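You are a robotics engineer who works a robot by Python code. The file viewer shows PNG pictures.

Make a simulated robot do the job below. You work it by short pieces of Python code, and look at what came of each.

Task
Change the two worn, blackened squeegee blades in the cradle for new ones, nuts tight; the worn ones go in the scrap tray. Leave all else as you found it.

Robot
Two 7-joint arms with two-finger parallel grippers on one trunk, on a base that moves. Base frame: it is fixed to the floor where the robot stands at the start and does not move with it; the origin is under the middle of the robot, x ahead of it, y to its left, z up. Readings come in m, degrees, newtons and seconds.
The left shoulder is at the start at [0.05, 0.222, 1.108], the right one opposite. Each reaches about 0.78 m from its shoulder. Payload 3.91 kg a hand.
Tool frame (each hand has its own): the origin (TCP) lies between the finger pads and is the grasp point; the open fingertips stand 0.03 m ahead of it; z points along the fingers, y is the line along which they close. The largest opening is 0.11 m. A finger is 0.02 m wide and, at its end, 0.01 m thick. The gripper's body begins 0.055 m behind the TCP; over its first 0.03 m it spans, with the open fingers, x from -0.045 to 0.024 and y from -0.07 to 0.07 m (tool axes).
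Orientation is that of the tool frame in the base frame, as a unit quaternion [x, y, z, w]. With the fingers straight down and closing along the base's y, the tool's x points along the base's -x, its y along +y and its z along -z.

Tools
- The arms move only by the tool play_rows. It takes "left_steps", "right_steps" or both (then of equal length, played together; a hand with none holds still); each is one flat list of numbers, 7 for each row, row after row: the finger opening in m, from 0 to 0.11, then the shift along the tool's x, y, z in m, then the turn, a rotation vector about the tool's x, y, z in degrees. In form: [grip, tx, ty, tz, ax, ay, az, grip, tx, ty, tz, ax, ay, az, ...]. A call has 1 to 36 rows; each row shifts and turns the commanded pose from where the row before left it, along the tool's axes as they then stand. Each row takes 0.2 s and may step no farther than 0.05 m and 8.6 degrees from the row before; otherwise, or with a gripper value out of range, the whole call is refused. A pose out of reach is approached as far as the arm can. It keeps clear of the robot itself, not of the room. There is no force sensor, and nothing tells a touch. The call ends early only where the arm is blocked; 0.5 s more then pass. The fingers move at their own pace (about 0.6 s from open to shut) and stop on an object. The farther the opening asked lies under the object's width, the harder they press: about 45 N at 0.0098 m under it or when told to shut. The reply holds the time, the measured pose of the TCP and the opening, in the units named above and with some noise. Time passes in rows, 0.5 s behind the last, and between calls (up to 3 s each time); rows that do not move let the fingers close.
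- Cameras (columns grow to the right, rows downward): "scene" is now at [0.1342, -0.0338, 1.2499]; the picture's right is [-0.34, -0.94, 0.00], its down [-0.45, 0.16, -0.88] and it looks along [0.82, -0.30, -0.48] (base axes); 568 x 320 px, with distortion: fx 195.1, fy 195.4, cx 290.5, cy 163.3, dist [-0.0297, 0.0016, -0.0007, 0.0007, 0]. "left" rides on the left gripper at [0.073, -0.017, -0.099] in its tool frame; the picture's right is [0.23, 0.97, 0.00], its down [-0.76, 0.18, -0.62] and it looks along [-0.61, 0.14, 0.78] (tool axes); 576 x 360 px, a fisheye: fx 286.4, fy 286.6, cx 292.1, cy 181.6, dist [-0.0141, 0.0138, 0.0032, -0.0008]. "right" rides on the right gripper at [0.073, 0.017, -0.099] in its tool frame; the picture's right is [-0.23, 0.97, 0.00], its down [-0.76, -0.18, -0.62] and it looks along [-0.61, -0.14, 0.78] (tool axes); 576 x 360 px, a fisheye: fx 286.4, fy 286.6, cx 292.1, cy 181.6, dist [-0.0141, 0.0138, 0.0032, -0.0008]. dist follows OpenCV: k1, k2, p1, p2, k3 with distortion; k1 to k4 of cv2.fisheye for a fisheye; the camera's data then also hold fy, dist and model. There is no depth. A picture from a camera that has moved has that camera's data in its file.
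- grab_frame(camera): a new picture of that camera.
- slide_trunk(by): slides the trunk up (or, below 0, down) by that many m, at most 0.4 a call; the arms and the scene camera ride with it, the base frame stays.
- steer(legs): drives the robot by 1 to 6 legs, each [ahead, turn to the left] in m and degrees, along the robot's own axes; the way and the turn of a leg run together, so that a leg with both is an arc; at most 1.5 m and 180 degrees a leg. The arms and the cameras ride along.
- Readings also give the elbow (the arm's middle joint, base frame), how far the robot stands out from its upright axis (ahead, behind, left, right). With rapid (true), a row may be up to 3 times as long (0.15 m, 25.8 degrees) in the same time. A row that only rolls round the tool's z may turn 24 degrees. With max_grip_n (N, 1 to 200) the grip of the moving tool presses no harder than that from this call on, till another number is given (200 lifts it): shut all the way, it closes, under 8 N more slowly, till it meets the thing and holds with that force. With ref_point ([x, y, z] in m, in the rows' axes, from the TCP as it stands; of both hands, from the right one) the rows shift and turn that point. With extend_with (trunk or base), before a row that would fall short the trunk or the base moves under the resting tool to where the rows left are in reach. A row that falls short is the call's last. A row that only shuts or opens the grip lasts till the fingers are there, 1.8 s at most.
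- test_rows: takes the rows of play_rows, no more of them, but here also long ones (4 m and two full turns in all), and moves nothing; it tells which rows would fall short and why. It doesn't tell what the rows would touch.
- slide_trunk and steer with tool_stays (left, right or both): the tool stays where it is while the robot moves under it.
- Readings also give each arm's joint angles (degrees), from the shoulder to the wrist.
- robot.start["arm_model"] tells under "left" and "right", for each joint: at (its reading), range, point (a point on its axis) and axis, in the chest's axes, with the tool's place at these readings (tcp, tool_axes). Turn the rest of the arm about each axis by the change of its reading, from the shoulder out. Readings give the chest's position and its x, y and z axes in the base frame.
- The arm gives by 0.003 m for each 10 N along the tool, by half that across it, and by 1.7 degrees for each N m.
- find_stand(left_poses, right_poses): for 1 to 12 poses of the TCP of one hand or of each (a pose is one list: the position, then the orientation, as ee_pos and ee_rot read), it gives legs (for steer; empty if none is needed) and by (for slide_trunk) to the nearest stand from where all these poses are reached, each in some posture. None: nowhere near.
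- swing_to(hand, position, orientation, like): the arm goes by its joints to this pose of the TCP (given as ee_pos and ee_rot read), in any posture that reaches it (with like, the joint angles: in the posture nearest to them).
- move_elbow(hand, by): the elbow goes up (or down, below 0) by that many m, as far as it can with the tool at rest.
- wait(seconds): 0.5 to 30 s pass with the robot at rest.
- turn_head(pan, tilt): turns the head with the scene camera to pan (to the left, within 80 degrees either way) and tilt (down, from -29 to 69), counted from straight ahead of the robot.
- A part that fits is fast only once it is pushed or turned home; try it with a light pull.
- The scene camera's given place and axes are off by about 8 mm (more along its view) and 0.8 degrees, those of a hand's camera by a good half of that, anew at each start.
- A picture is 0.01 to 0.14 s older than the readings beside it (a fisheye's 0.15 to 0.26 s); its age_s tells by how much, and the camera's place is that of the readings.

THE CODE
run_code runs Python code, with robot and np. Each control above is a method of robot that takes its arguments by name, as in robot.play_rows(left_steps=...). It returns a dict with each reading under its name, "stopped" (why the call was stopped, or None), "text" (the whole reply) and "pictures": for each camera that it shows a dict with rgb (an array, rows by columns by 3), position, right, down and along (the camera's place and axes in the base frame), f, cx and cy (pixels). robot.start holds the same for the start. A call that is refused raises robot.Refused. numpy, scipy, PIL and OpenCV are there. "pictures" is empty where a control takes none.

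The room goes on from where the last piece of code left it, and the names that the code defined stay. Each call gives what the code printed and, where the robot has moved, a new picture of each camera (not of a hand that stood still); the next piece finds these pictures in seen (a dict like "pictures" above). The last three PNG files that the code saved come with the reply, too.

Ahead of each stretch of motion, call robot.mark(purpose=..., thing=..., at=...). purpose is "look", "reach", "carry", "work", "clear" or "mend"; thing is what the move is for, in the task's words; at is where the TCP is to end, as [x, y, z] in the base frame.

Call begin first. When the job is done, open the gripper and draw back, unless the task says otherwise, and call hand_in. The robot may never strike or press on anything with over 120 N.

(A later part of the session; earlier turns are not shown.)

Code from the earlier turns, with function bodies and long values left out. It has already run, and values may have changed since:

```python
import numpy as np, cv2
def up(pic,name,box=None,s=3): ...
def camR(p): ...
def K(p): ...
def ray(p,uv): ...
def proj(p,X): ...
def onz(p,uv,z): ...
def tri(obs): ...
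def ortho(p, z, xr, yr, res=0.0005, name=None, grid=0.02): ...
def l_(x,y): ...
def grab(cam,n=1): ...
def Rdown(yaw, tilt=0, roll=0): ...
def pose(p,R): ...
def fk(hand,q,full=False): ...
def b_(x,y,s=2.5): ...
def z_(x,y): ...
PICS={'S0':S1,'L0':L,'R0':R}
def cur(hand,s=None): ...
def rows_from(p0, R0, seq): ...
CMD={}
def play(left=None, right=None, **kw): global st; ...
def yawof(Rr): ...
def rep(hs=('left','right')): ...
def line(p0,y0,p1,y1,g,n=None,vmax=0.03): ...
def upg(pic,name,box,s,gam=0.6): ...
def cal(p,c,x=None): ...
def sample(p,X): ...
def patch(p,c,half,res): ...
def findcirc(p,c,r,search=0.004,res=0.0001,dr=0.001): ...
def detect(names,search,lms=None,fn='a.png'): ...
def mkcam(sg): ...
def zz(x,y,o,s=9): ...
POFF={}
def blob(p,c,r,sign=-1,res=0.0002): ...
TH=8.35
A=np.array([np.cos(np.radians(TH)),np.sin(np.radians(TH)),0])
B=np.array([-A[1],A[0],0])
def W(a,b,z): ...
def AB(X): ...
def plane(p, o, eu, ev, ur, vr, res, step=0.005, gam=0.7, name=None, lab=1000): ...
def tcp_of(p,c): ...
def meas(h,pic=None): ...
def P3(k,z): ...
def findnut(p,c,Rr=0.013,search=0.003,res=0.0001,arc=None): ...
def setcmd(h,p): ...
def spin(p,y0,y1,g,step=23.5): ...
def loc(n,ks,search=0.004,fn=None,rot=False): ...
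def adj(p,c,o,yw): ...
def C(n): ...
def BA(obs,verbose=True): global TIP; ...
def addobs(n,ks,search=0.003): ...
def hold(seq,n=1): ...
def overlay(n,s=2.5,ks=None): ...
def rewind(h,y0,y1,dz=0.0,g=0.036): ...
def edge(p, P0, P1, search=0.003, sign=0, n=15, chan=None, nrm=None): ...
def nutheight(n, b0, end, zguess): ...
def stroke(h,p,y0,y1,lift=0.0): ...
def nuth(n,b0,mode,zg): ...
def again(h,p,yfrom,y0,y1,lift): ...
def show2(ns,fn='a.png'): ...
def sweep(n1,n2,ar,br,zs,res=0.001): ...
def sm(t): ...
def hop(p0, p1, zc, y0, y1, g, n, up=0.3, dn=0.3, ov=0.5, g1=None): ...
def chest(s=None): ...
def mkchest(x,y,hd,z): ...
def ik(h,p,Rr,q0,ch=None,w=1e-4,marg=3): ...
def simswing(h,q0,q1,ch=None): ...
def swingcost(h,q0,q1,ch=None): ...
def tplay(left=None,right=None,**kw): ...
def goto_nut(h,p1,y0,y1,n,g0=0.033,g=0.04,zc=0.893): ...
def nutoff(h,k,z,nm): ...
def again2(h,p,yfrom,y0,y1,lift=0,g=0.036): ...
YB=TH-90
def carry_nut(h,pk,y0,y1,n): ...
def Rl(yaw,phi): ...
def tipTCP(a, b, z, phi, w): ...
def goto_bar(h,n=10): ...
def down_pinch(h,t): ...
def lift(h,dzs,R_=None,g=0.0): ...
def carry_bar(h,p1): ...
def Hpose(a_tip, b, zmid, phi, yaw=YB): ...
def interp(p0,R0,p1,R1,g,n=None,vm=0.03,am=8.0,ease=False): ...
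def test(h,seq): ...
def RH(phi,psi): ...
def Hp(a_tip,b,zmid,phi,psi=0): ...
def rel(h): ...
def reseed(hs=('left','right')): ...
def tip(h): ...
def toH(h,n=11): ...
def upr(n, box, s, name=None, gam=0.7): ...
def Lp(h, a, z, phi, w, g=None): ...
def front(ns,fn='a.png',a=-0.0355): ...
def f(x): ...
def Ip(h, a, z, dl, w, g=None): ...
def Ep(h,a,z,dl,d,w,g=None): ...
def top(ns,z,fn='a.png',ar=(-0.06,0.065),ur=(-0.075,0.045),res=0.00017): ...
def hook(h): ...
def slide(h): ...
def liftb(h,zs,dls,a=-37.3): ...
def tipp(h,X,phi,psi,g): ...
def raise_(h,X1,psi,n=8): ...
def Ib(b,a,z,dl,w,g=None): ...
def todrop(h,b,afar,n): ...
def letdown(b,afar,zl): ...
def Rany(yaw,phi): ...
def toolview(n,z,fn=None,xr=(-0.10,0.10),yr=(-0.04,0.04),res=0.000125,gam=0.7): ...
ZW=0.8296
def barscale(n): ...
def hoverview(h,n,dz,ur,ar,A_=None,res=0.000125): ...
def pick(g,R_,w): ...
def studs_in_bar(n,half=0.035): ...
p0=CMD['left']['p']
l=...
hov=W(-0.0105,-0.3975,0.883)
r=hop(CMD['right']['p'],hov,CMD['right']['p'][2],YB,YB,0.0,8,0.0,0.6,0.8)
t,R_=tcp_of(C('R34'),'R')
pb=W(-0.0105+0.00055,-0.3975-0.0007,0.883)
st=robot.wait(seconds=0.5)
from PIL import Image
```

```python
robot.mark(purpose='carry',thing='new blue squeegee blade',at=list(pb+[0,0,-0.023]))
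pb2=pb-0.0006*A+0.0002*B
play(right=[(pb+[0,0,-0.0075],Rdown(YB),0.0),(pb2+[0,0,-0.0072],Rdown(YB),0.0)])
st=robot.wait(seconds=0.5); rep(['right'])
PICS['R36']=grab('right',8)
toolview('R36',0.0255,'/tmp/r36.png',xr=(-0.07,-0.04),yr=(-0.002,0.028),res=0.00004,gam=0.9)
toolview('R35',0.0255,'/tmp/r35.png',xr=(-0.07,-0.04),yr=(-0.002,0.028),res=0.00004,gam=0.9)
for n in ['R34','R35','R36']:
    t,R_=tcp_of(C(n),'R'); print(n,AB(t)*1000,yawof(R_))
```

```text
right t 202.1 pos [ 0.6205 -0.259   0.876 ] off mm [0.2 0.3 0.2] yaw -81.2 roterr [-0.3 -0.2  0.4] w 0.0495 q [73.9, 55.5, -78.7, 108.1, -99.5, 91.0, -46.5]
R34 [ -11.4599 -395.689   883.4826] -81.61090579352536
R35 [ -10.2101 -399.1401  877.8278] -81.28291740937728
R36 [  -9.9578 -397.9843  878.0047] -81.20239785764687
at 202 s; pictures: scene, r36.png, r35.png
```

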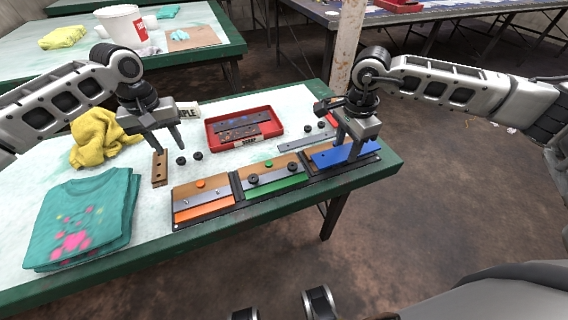

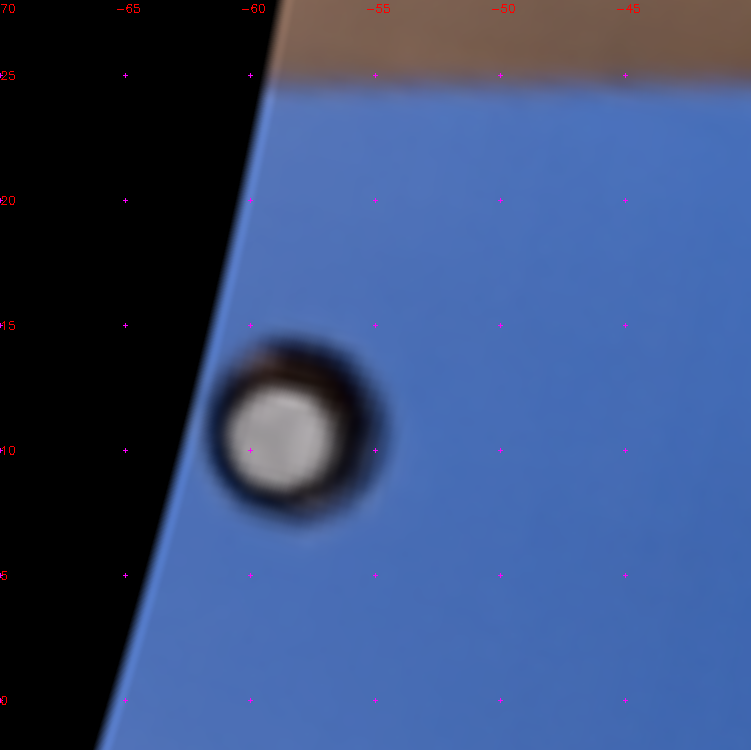

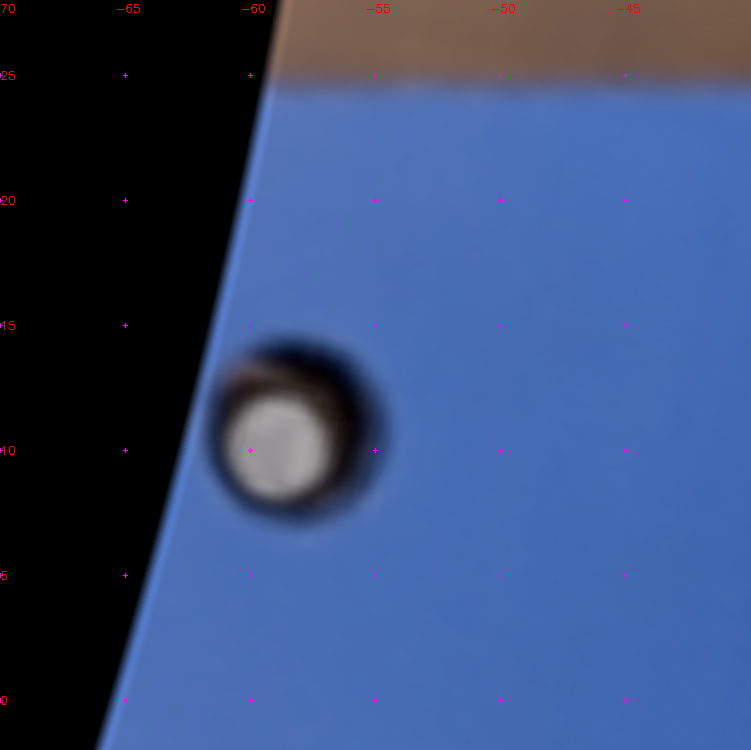

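```python
for n,zz in (('R34',0.883-ZW),('R36',0.8777-ZW)):
    toolview(n,zz,'/tmp/%s.png'%n,xr=(-0.08,0.10),yr=(0.02,0.08),res=0.000125,gam=0.8)
```

```text
at 202 s; pictures: R34.png, R36.png
```

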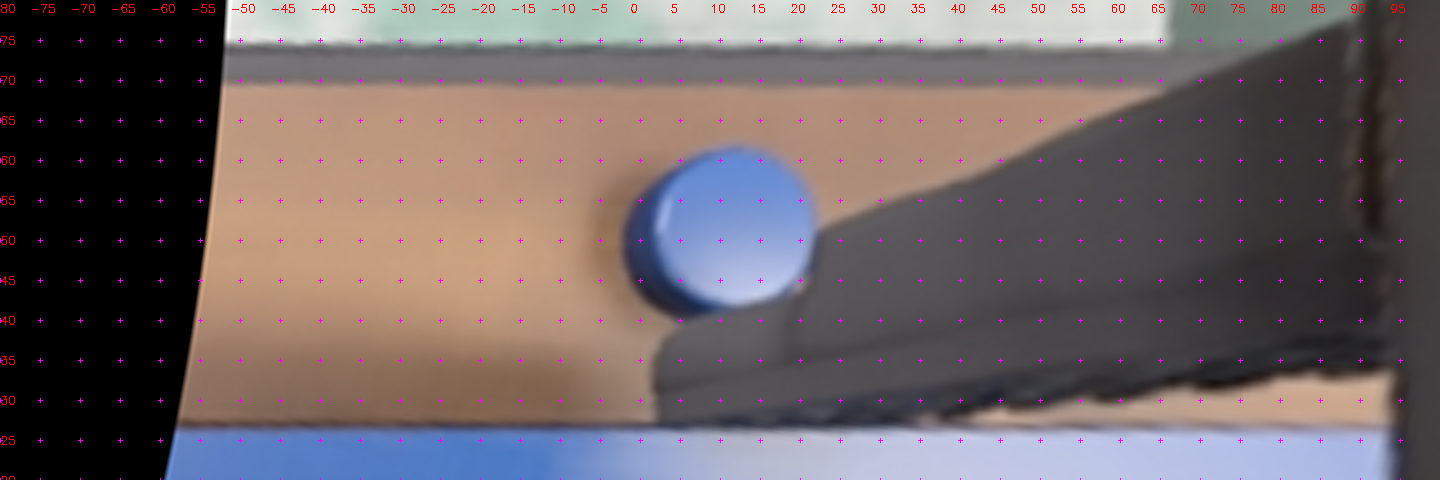

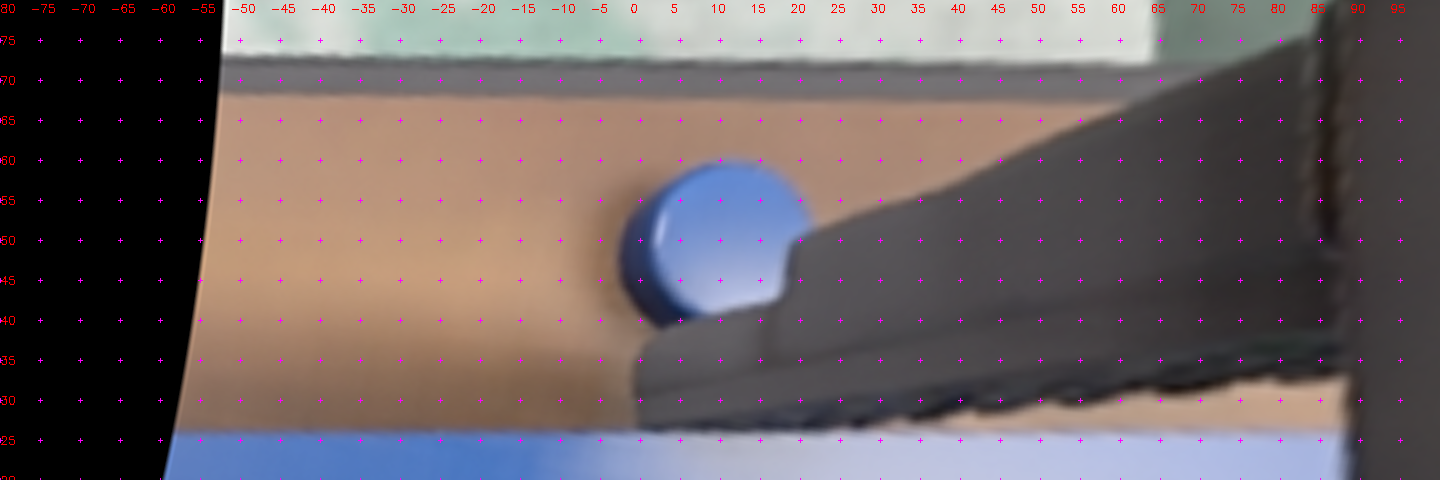

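```python
p0=CMD['right']['p'].copy()
seq=[(p0+(-0.0013*A+0.0004*B)*k/3+[0,0,0.0004],Rdown(YB-0.55*k/3),0.0) for k in (1,2,3)]
play(right=seq)
st=robot.wait(seconds=0.5); rep(['right'])
PICS['R37']=grab('right',8)
t,R_=tcp_of(C('R37'),'R'); print(AB(t)*1000,yawof(R_), AB(CMD['right']['p'])*1000)
toolview('R37',0.0255,'/tmp/r37a.png',xr=(-0.07,-0.04),yr=(-0.002,0.028),res=0.00005,gam=0.9)
toolview('R37',t[2]-0.0005-ZW,'/tmp/r37b.png',xr=(-0.08,0.10),yr=(0.02,0.08),res=0.000125,gam=0.8);
```

```text
right t 203.7 pos [ 0.6209 -0.2593  0.8757] off mm [ 2.  -0.2 -0.5] yaw -82.0 roterr [ 0.1 -0.1  0.2] w 0.0495 q [73.7, 55.6, -78.6, 107.9, -99.2, 90.9, -45.9]
[  -9.8959 -397.7214  875.413 ] -81.96917975379311 [ -11.85 -397.6   876.2 ]
at 204 s; pictures: scene, r37a.png, r37b.png
```

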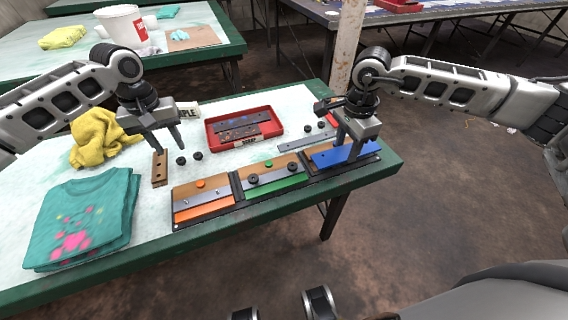

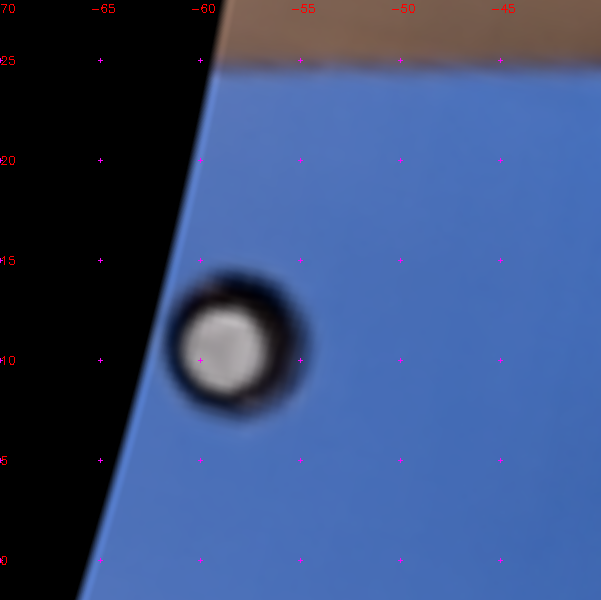

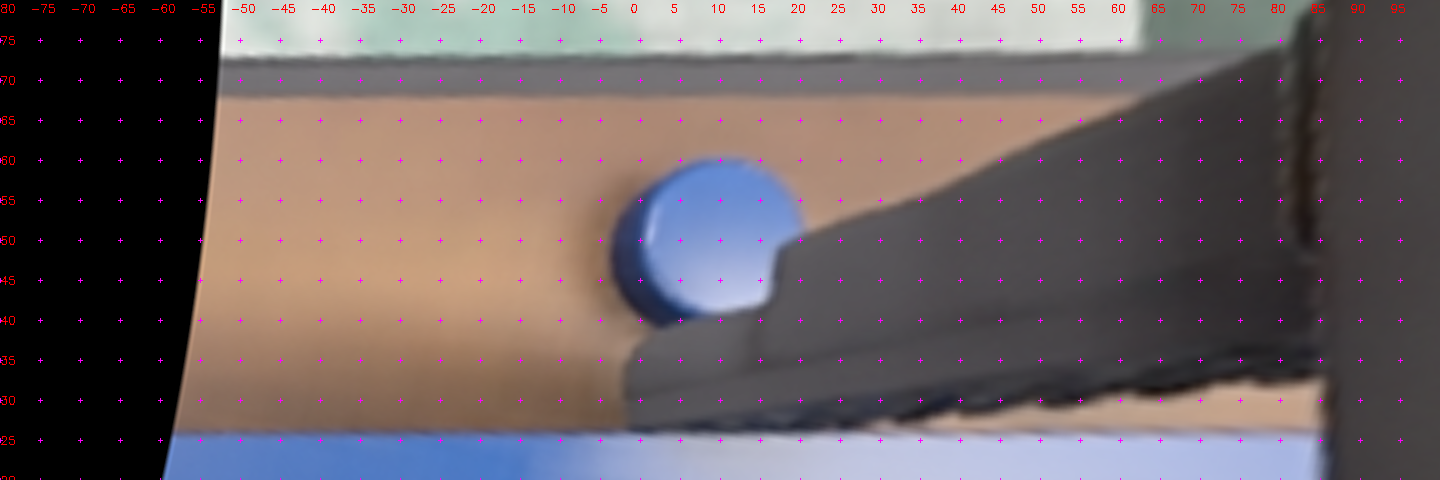

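```python
p0=CMD['right']['p'].copy(); Rb=CMD['right']['R']
play(right=[(np.r_[p0[:2]+(0.0002*B)[:2],z],Rb,0.0) for z in (0.873,0.869,0.866,0.864,0.862)])
st=robot.wait(seconds=0.5); rep(['right'])
PICS['R38']=grab('right',8)
t,R_=tcp_of(C('R38'),'R'); print(AB(t)*1000,yawof(R_), AB(CMD['right']['p'])*1000)
toolview('R38',0.0255,'/tmp/r38a.png',xr=(-0.07,0.09),yr=(-0.035,0.075),res=0.000125,gam=0.8);
```

```text
right t 205.4 pos [ 0.6187 -0.259   0.8647] off mm [-0.2 -0.1  2.7] yaw -81.8 roterr [-0.5 -0.4  0.4] w 0.0495 q [72.5, 55.5, -79.3, 108.2, -101.1, 89.6, -45.5]
[ -11.3301 -397.6051  864.5693] -82.0012246980753 [ -11.85 -397.4   862.  ]
at 205 s; pictures: scene, right, r38a.png
```

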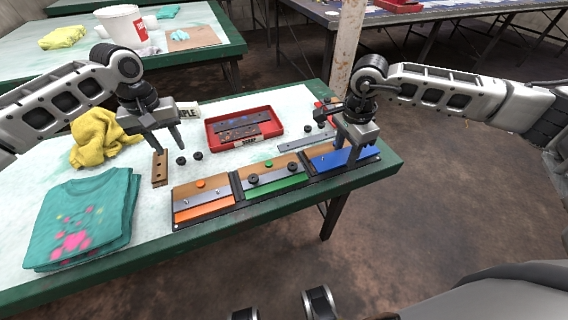

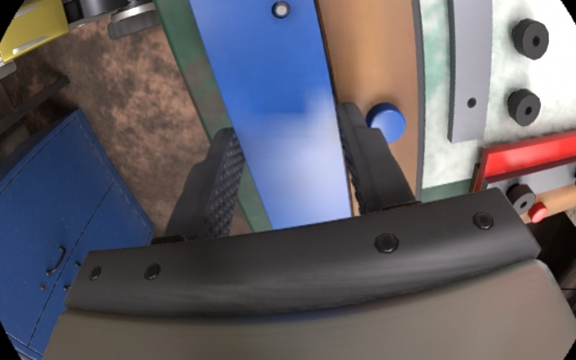

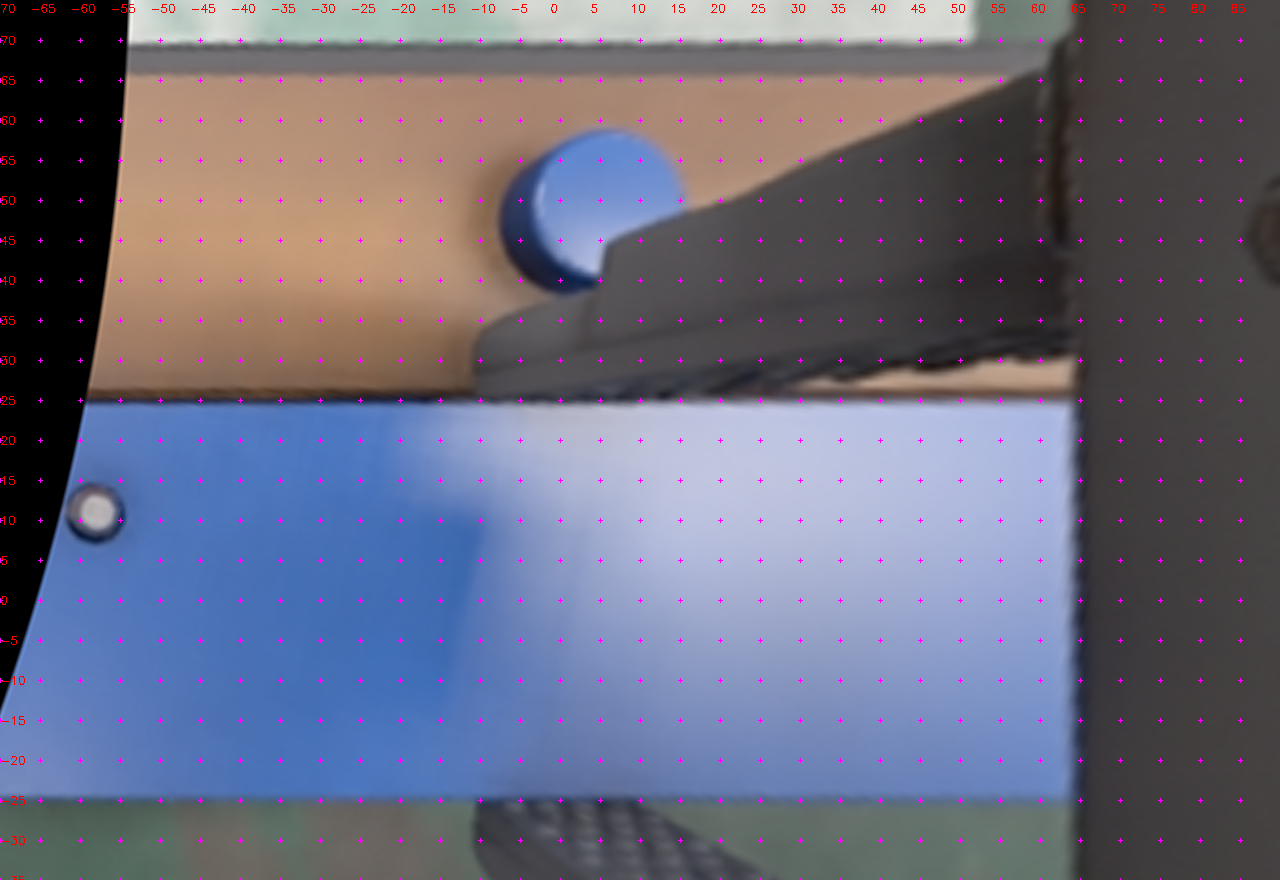

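```python
p0=CMD['right']['p'].copy(); Rb=CMD['right']['R']
play(right=[(np.r_[(p0+da*A+db*B)[:2],0.863],Rb,0.0) for da,db in ((0.0003,0.0001),(0.0007,0.0002),(0.0011,0.0002))])
st=robot.wait(seconds=0.5); rep(['right'])
PICS['R39']=grab('right',8)
t,R_=tcp_of(C('R39'),'R'); print(AB(t)*1000,yawof(R_), AB(CMD['right']['p'])*1000)
toolview('R39',0.0255,'/tmp/r38a.png',xr=(-0.07,0.09),yr=(-0.035,0.075),res=0.000125,gam=0.8)
toolview('R39',0.0255,'/tmp/r37a.png',xr=(-0.07,-0.04),yr=(-0.002,0.028),res=0.00005,gam=0.9);
```

```text
right t 206.6 pos [ 0.6201 -0.2582  0.8644] off mm [0.2 0.4 1.4] yaw -82.3 roterr [-0.6  0.  -0.1] w 0.0495 q [72.5, 55.1, -79.4, 107.7, -101.0, 89.9, -45.3]
[ -11.7801 -396.1726  863.5235] -82.29838278505984 [ -10.75 -397.2   863.  ]
at 207 s; pictures: scene, r38a.png, r37a.png
```

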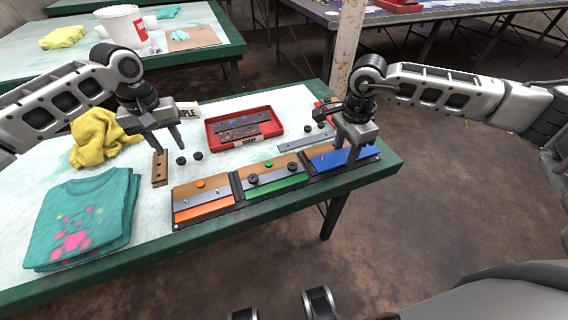

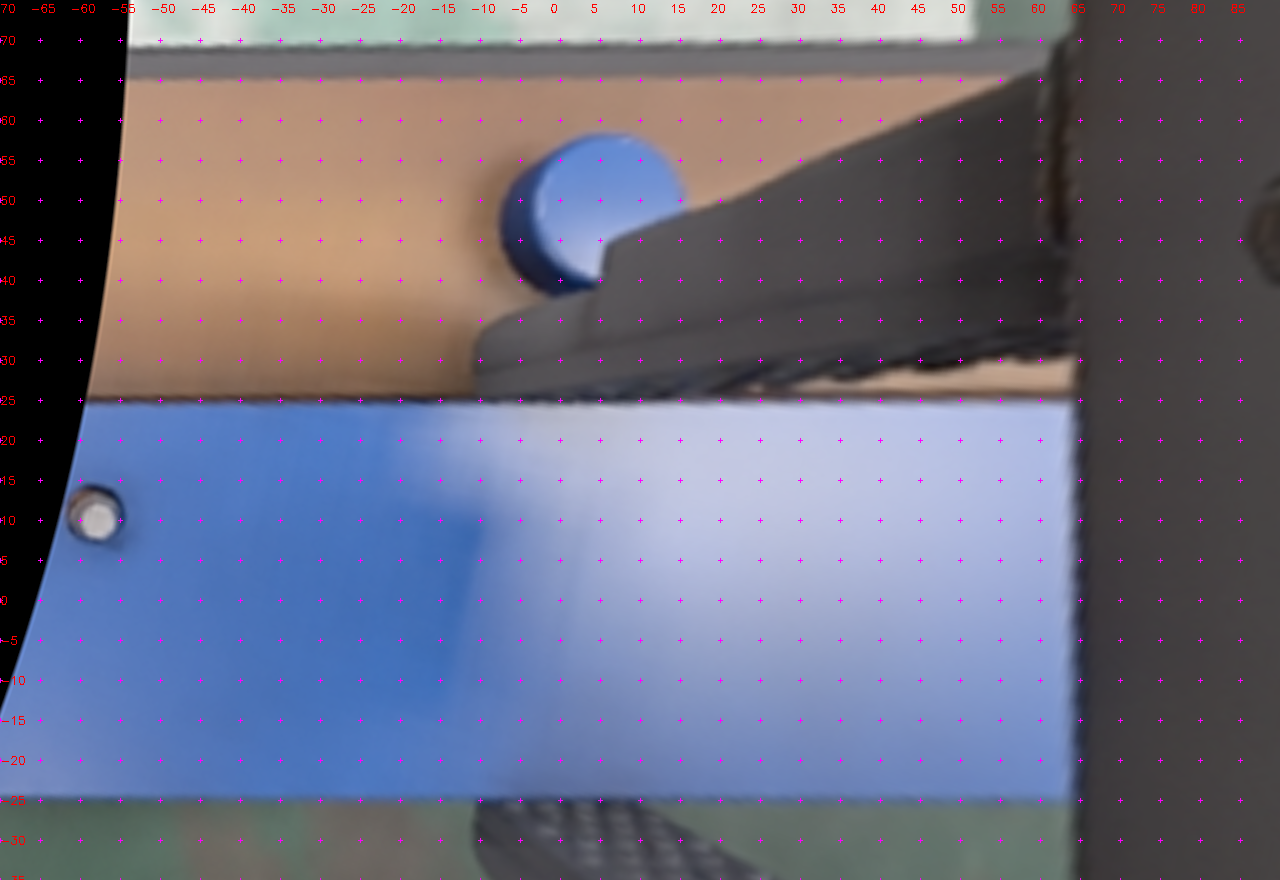

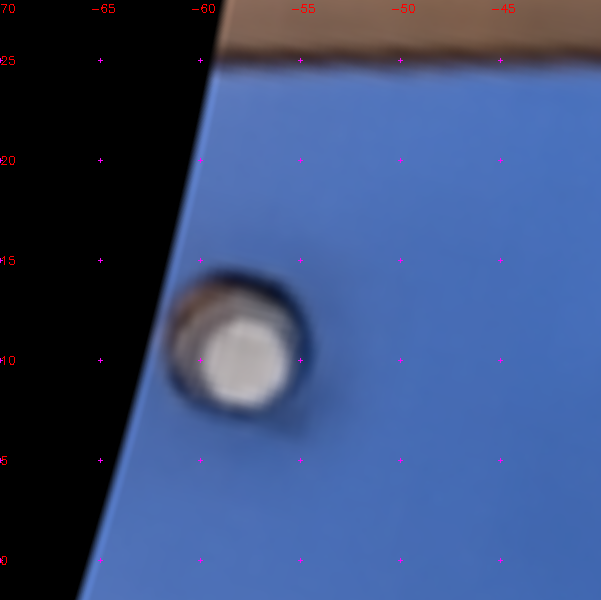

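```python
p0=CMD['right']['p'].copy()
play(right=[(np.r_[p0[:2],z],Rdown(y),0.0) for z,y in ((0.8637,-82.0),(0.8637,-81.7),(0.8630,-81.5))])
st=robot.wait(seconds=0.5); rep(['right'])
PICS['R40']=grab('right',8)
t,R_=tcp_of(C('R40'),'R'); print(AB(t)*1000,yawof(R_), AB(CMD['right']['p'])*1000, (R_*CMD['right']['R'].inv()).as_rotvec(degrees=True))
toolview('R40',0.0255,'/tmp/r38a.png',xr=(-0.07,0.09),yr=(-0.035,0.075),res=0.000125,gam=0.8)
toolview('R40',0.0255,'/tmp/r37a.png',xr=(-0.07,-0.04),yr=(-0.002,0.028),res=0.00005,gam=0.9);
```

```text
right t 207.9 pos [ 0.6198 -0.2573  0.8621] off mm [-0.1  1.3 -0.9] yaw -81.6 roterr [-0.1  0.1 -0.1] w 0.0495 q [72.2, 55.3, -79.3, 107.4, -100.6, 89.3, -46.5]
[  -9.4202 -398.8987  862.9323] -81.62920197657188 [ -10.75 -397.2   863.  ] [-0.0911  0.1243 -0.1293]
at 208 s; pictures: scene, r38a.png, r37a.png
```

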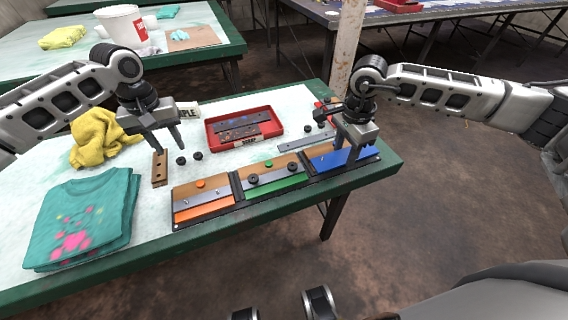

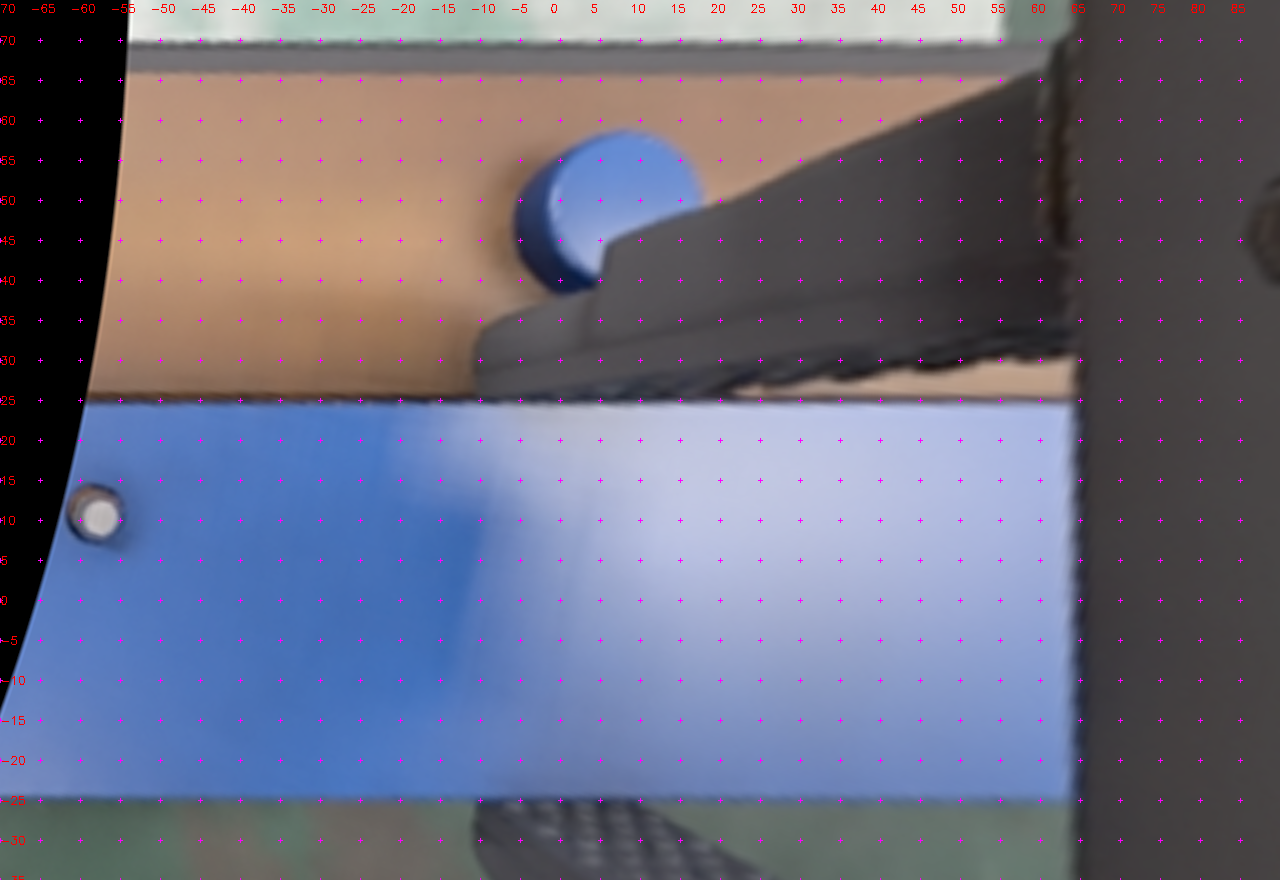

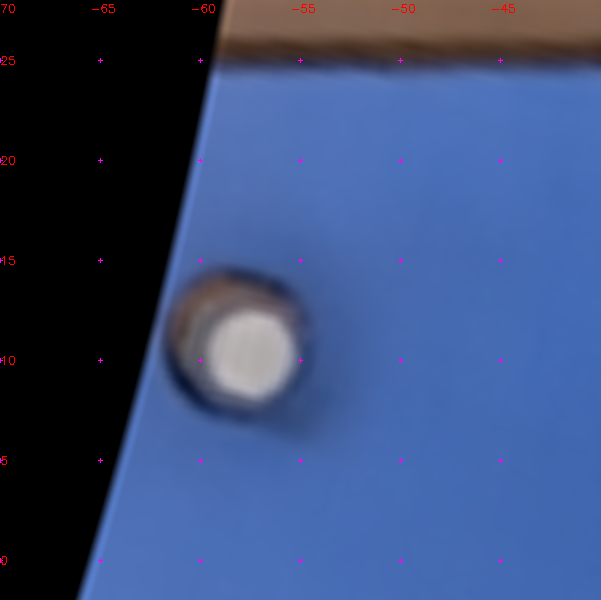

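```python
p0=CMD['right']['p'].copy()
play(right=[(np.r_[p0[:2],0.8615],Rdown(-81.55),0.0),(np.r_[p0[:2],0.8603],Rdown(-81.6),0.0)])
rep(['right'])
robot.mark(purpose='clear',thing='new blue squeegee blade',at=list(CMD['right']['p']))
play(right=[(CMD['right']['p'],Rdown(-81.6),0.055)])
st=robot.wait(seconds=0.5); rep(['right'])
PICS['R41']=grab('right',8)
t,R_=tcp_of(C('R41'),'R'); print(AB(t)*1000,yawof(R_), AB(CMD['right']['p'])*1000)
toolview('R41',0.8603-0.8238,'/tmp/r38a.png',xr=(-0.07,0.09),yr=(-0.035,0.075),res=0.000125,gam=0.8)
PICS['S5']=grab('scene',6)
Image.fromarray(PICS['S5']['rgb'][110:240,160:400]).resize((1440,780),Image.LANCZOS).save('/tmp/s5.png')
```

```text
right t 208.6 pos [ 0.6198 -0.2594  0.8609] off mm [-0.1 -0.8  0.6] yaw -81.5 roterr [-0.1  0.1  0.1] w 0.0495 q [72.1, 55.3, -79.4, 107.4, -100.8, 89.1, -46.6]
right t 209.9 pos [ 0.6196 -0.2589  0.8602] off mm [-0.3 -0.3 -0.1] yaw -81.5 roterr [-0.1  0.1  0.1] w 0.0546 q [72.0, 55.3, -79.4, 107.5, -100.8, 89.1, -46.5]
[ -11.3459 -398.3829  860.8193] -81.55523940935046 [ -10.75 -397.2   860.3 ]
at 210 s; pictures: scene, right, r38a.png, s5.png
```

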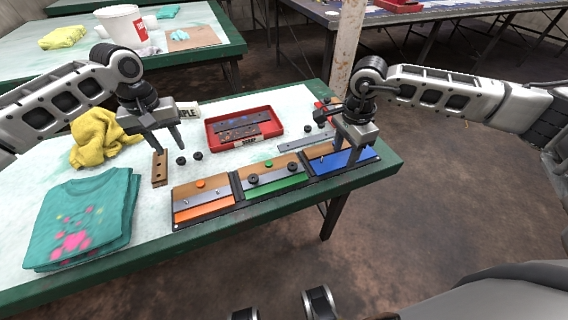

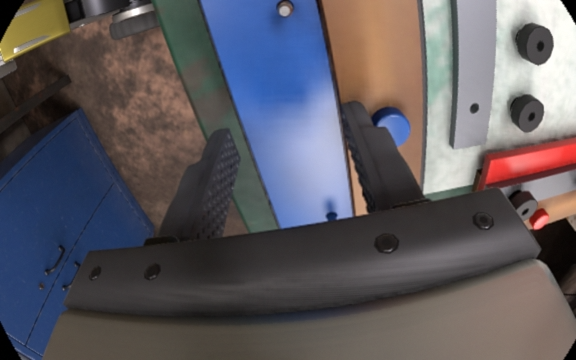

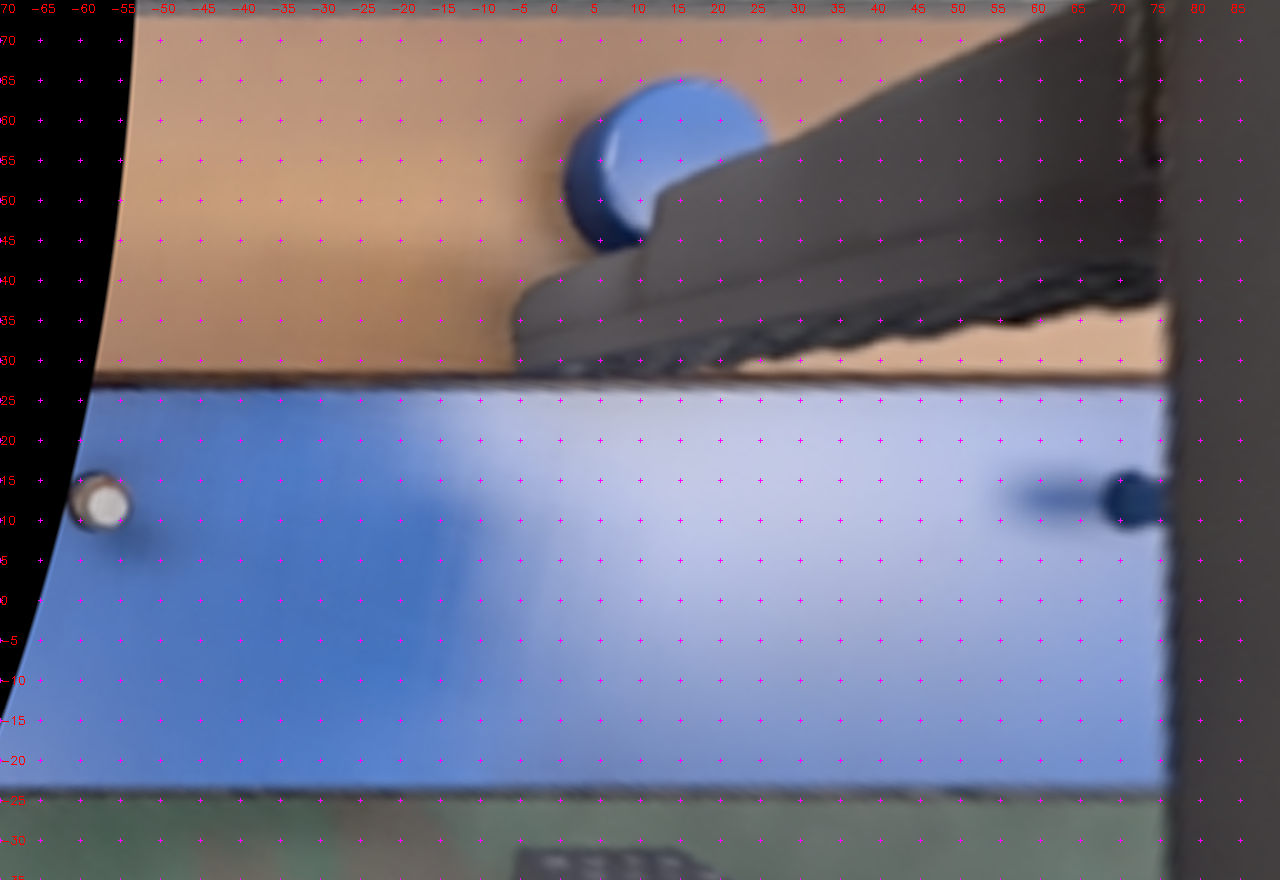

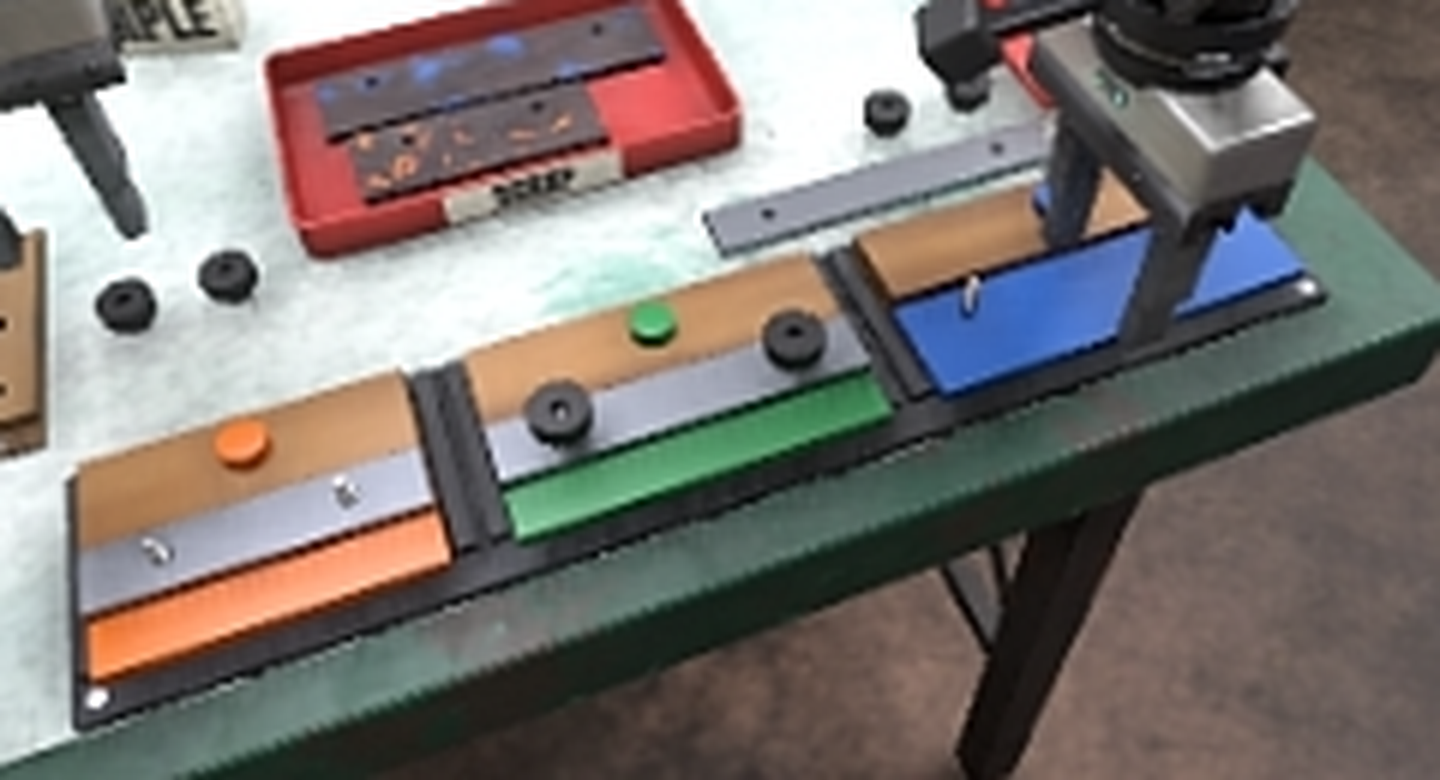

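```python
POFF['R41']=np.zeros(3)
p=C('R41'); t,R_=tcp_of(p,'R'); POFF['R41']=CMD['right']['p']-t
p=C('R41'); print(AB(tcp_of(p,'R')[0])*1000)
plane(p,W(0,0,0.8077),-B,A,(0.30,0.48),(0.07,0.18),0.000125,0.005,0.8,name='/tmp/a.png');
```

```text
[ -10.75 -397.2   860.3 ]
at 210 s; pictures: a.png
```

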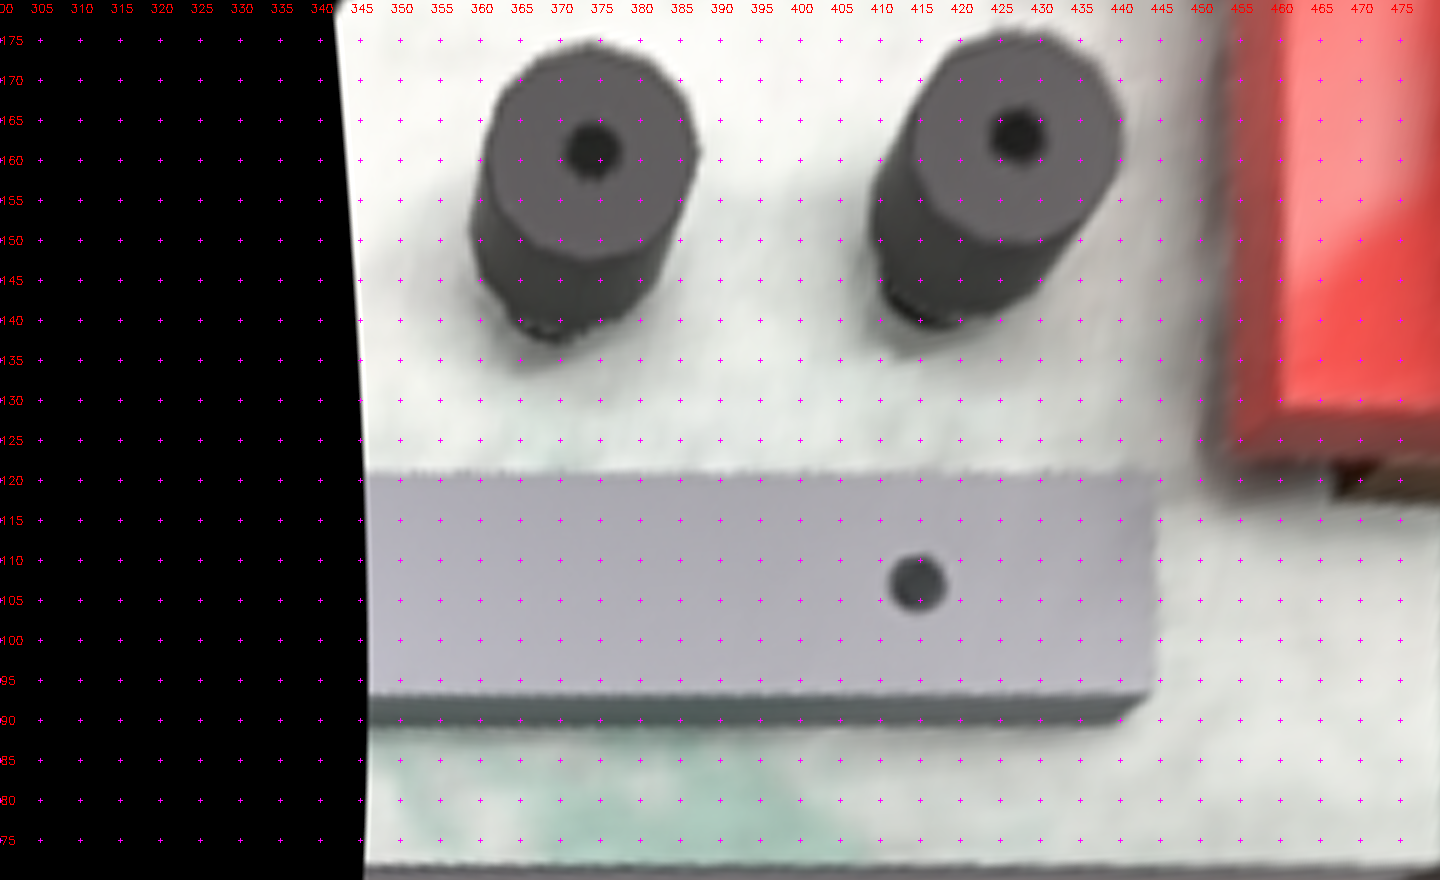

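```python
d,vis=nutoff('left','O1',0.8185,'L35')
p=C('L35'); t,R_=tcp_of(p,'L'); print(AB(t)*1000,AB(CMD['left']['p'])*1000,yawof(R_),yawof(CMD['left']['R']))
Image.fromarray(vis).save('/tmp/a.png')
plane(p,np.r_[t[:2],t[2]-CMD['left']['p'][2]+0.8185],-B,A,(-0.06,0.08),(-0.05,0.04),0.000125,0.005,0.6,name='/tmp/b.png');
Image.fromarray(PICS['L35']['rgb']).resize((1152,720),Image.LANCZOS).save('/tmp/c.png')
```

```text
L35 nut - tcp mm [ -1.2  -4.8 -67.4] R 0.0126
[161.0114  19.9224 886.5431] [160.8621  19.9979 885.8693] 8.603008401867397 8.598263233372215
at 210 s; pictures: a.png, b.png, c.png
```

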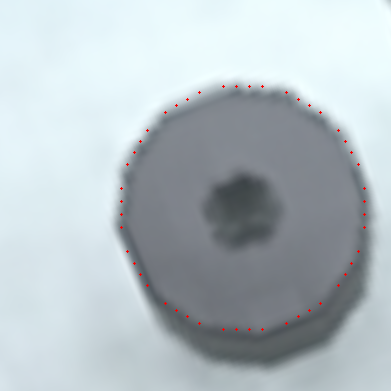

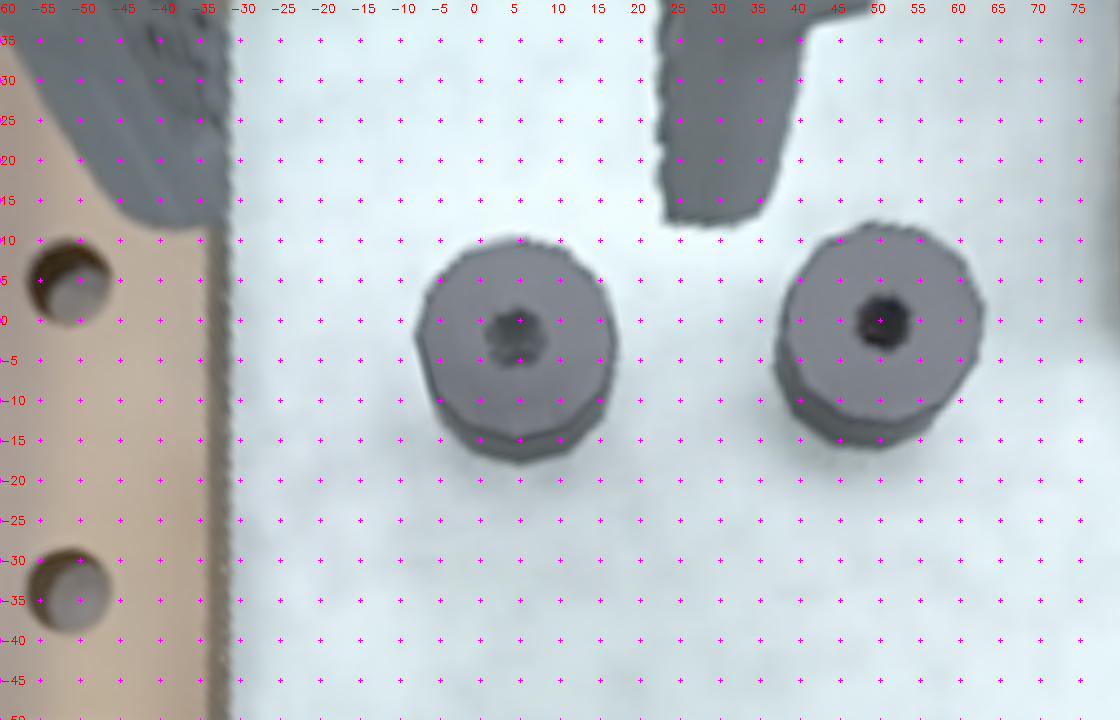

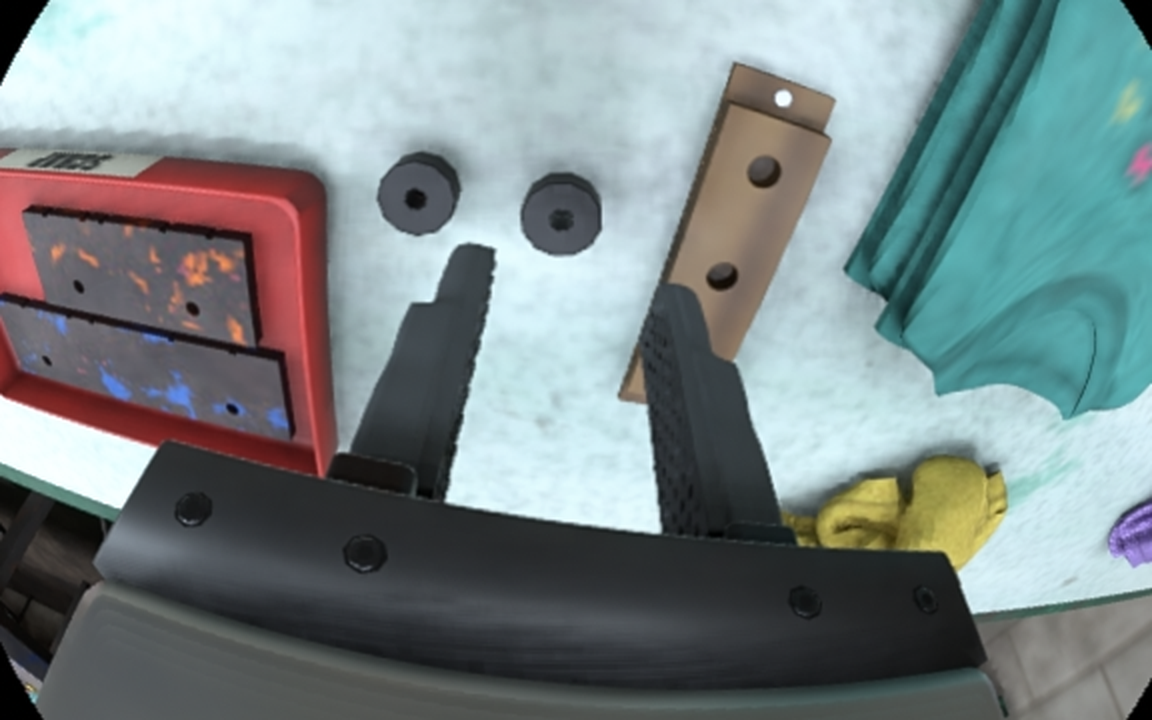

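```python
X,ph,Rn,_=findnut(p,np.r_[t[:2]+d[:2],t[2]-CMD['left']['p'][2]+0.8185],0.0125,0.002); print('ph',ph)
yl=(ph+15)%30; yl=yl-30 if yl>23 else yl; print('yl',yl)
pn=CMD['left']['p']+d; pn[2]=0.833
pr=W(0.107,-0.3416,0.8335)
robot.mark(purpose='reach',thing='blue clamp bar and first nut',at=list(pr))
r0=CMD['right']['p']
Rs=[(r0+[0,0,0.008],Rdown(YB),0.055)]+hop(r0+[0,0,0.008],pr+[0,0,0.012],0.888,YB,YB,0.055,8,0.25,0.3,0.5,g1=0.039)+[(pr+[0,0,0.004],Rdown(YB),0.039),(pr,Rdown(YB),0.039)]
l0=CMD['left']['p']; y0=yawof(CMD['left']['R'])
Ls=[(l0,CMD['left']['R'],0.04)]*4
for k in range(1,8):
    s=sm(k/7); s2=sm(min(1,k/4)); q=l0+(pn-l0)*s2; q[2]=l0[2]+(pn[2]-l0[2])*s
    Ls.append((q,Rdown(y0+(yl-y0)*s2),0.034))
print(len(Ls),len(Rs))
for q in Rs: print((AB(q[0])*1000).round(0),q[2])
print(test('right',Rs)); print(test('left',Ls))
```

```text
ph 9.0
yl -6.0
11 11
[ -11. -397.  868.] 0.055
[ -11. -397.  882.] 0.055
[  -1. -393.  888.] 0.055
[  22. -382.  888.] 0.055
[  51. -368.  888.] 0.039
[  80. -354.  888.] 0.039
[ 101. -344.  887.] 0.039
[ 107. -342.  871.] 0.039
[ 107. -342.  846.] 0.039
[ 107. -342.  838.] 0.039
[ 107. -342.  834.] 0.039
every row is in reach
every row is in reach
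at 210 s; pictures: scene
```

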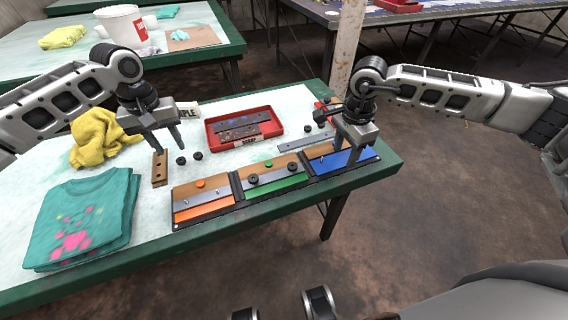

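```python
yl=24.0
Ls=[(l0,CMD['left']['R'],0.04)]*4
for k in range(1,8):
    s=sm(k/7); s2=sm(min(1,k/5)); q=l0+(pn-l0)*s2; q[2]=l0[2]+(pn[2]-l0[2])*s
    Ls.append((q,Rdown(y0+(yl-y0)*s2),0.034))
tplay(left=Ls,right=Rs)
st=robot.wait(seconds=0.5); rep()
d1,vis=nutoff('left','O1',0.8185,'L36')
PICS['R42']=grab('right',6)
a=toolview('R42',0.8335-0.8077,None,xr=(-0.07,0.09),yr=(-0.03,0.05),res=0.000125,gam=0.8)
Image.fromarray(a).save('/tmp/a.png'); Image.fromarray(vis).save('/tmp/b.png')
```

```text
left t 213.1 pos [0.7279 0.1765 0.8344] off mm [-0.   2.1  1.4] yaw 23.9 roterr [ 0.1  0.1 -0.1] w 0.0342 q [70.8, 30.6, -74.7, 72.4, 72.8, -90.0, 62.8]
right t 213.1 pos [ 0.7295 -0.1858  0.8343] off mm [1.1 0.6 0.8] yaw -81.5 roterr [-0.2 -0.   0.2] w 0.0389 q [74.0, 29.8, -80.8, 73.5, -103.6, 87.2, -54.9]
L36 nut - tcp mm [ -0.5   0.  -14.5] R 0.0126
at 213 s; pictures: scene, right, left, a.png, b.png
```

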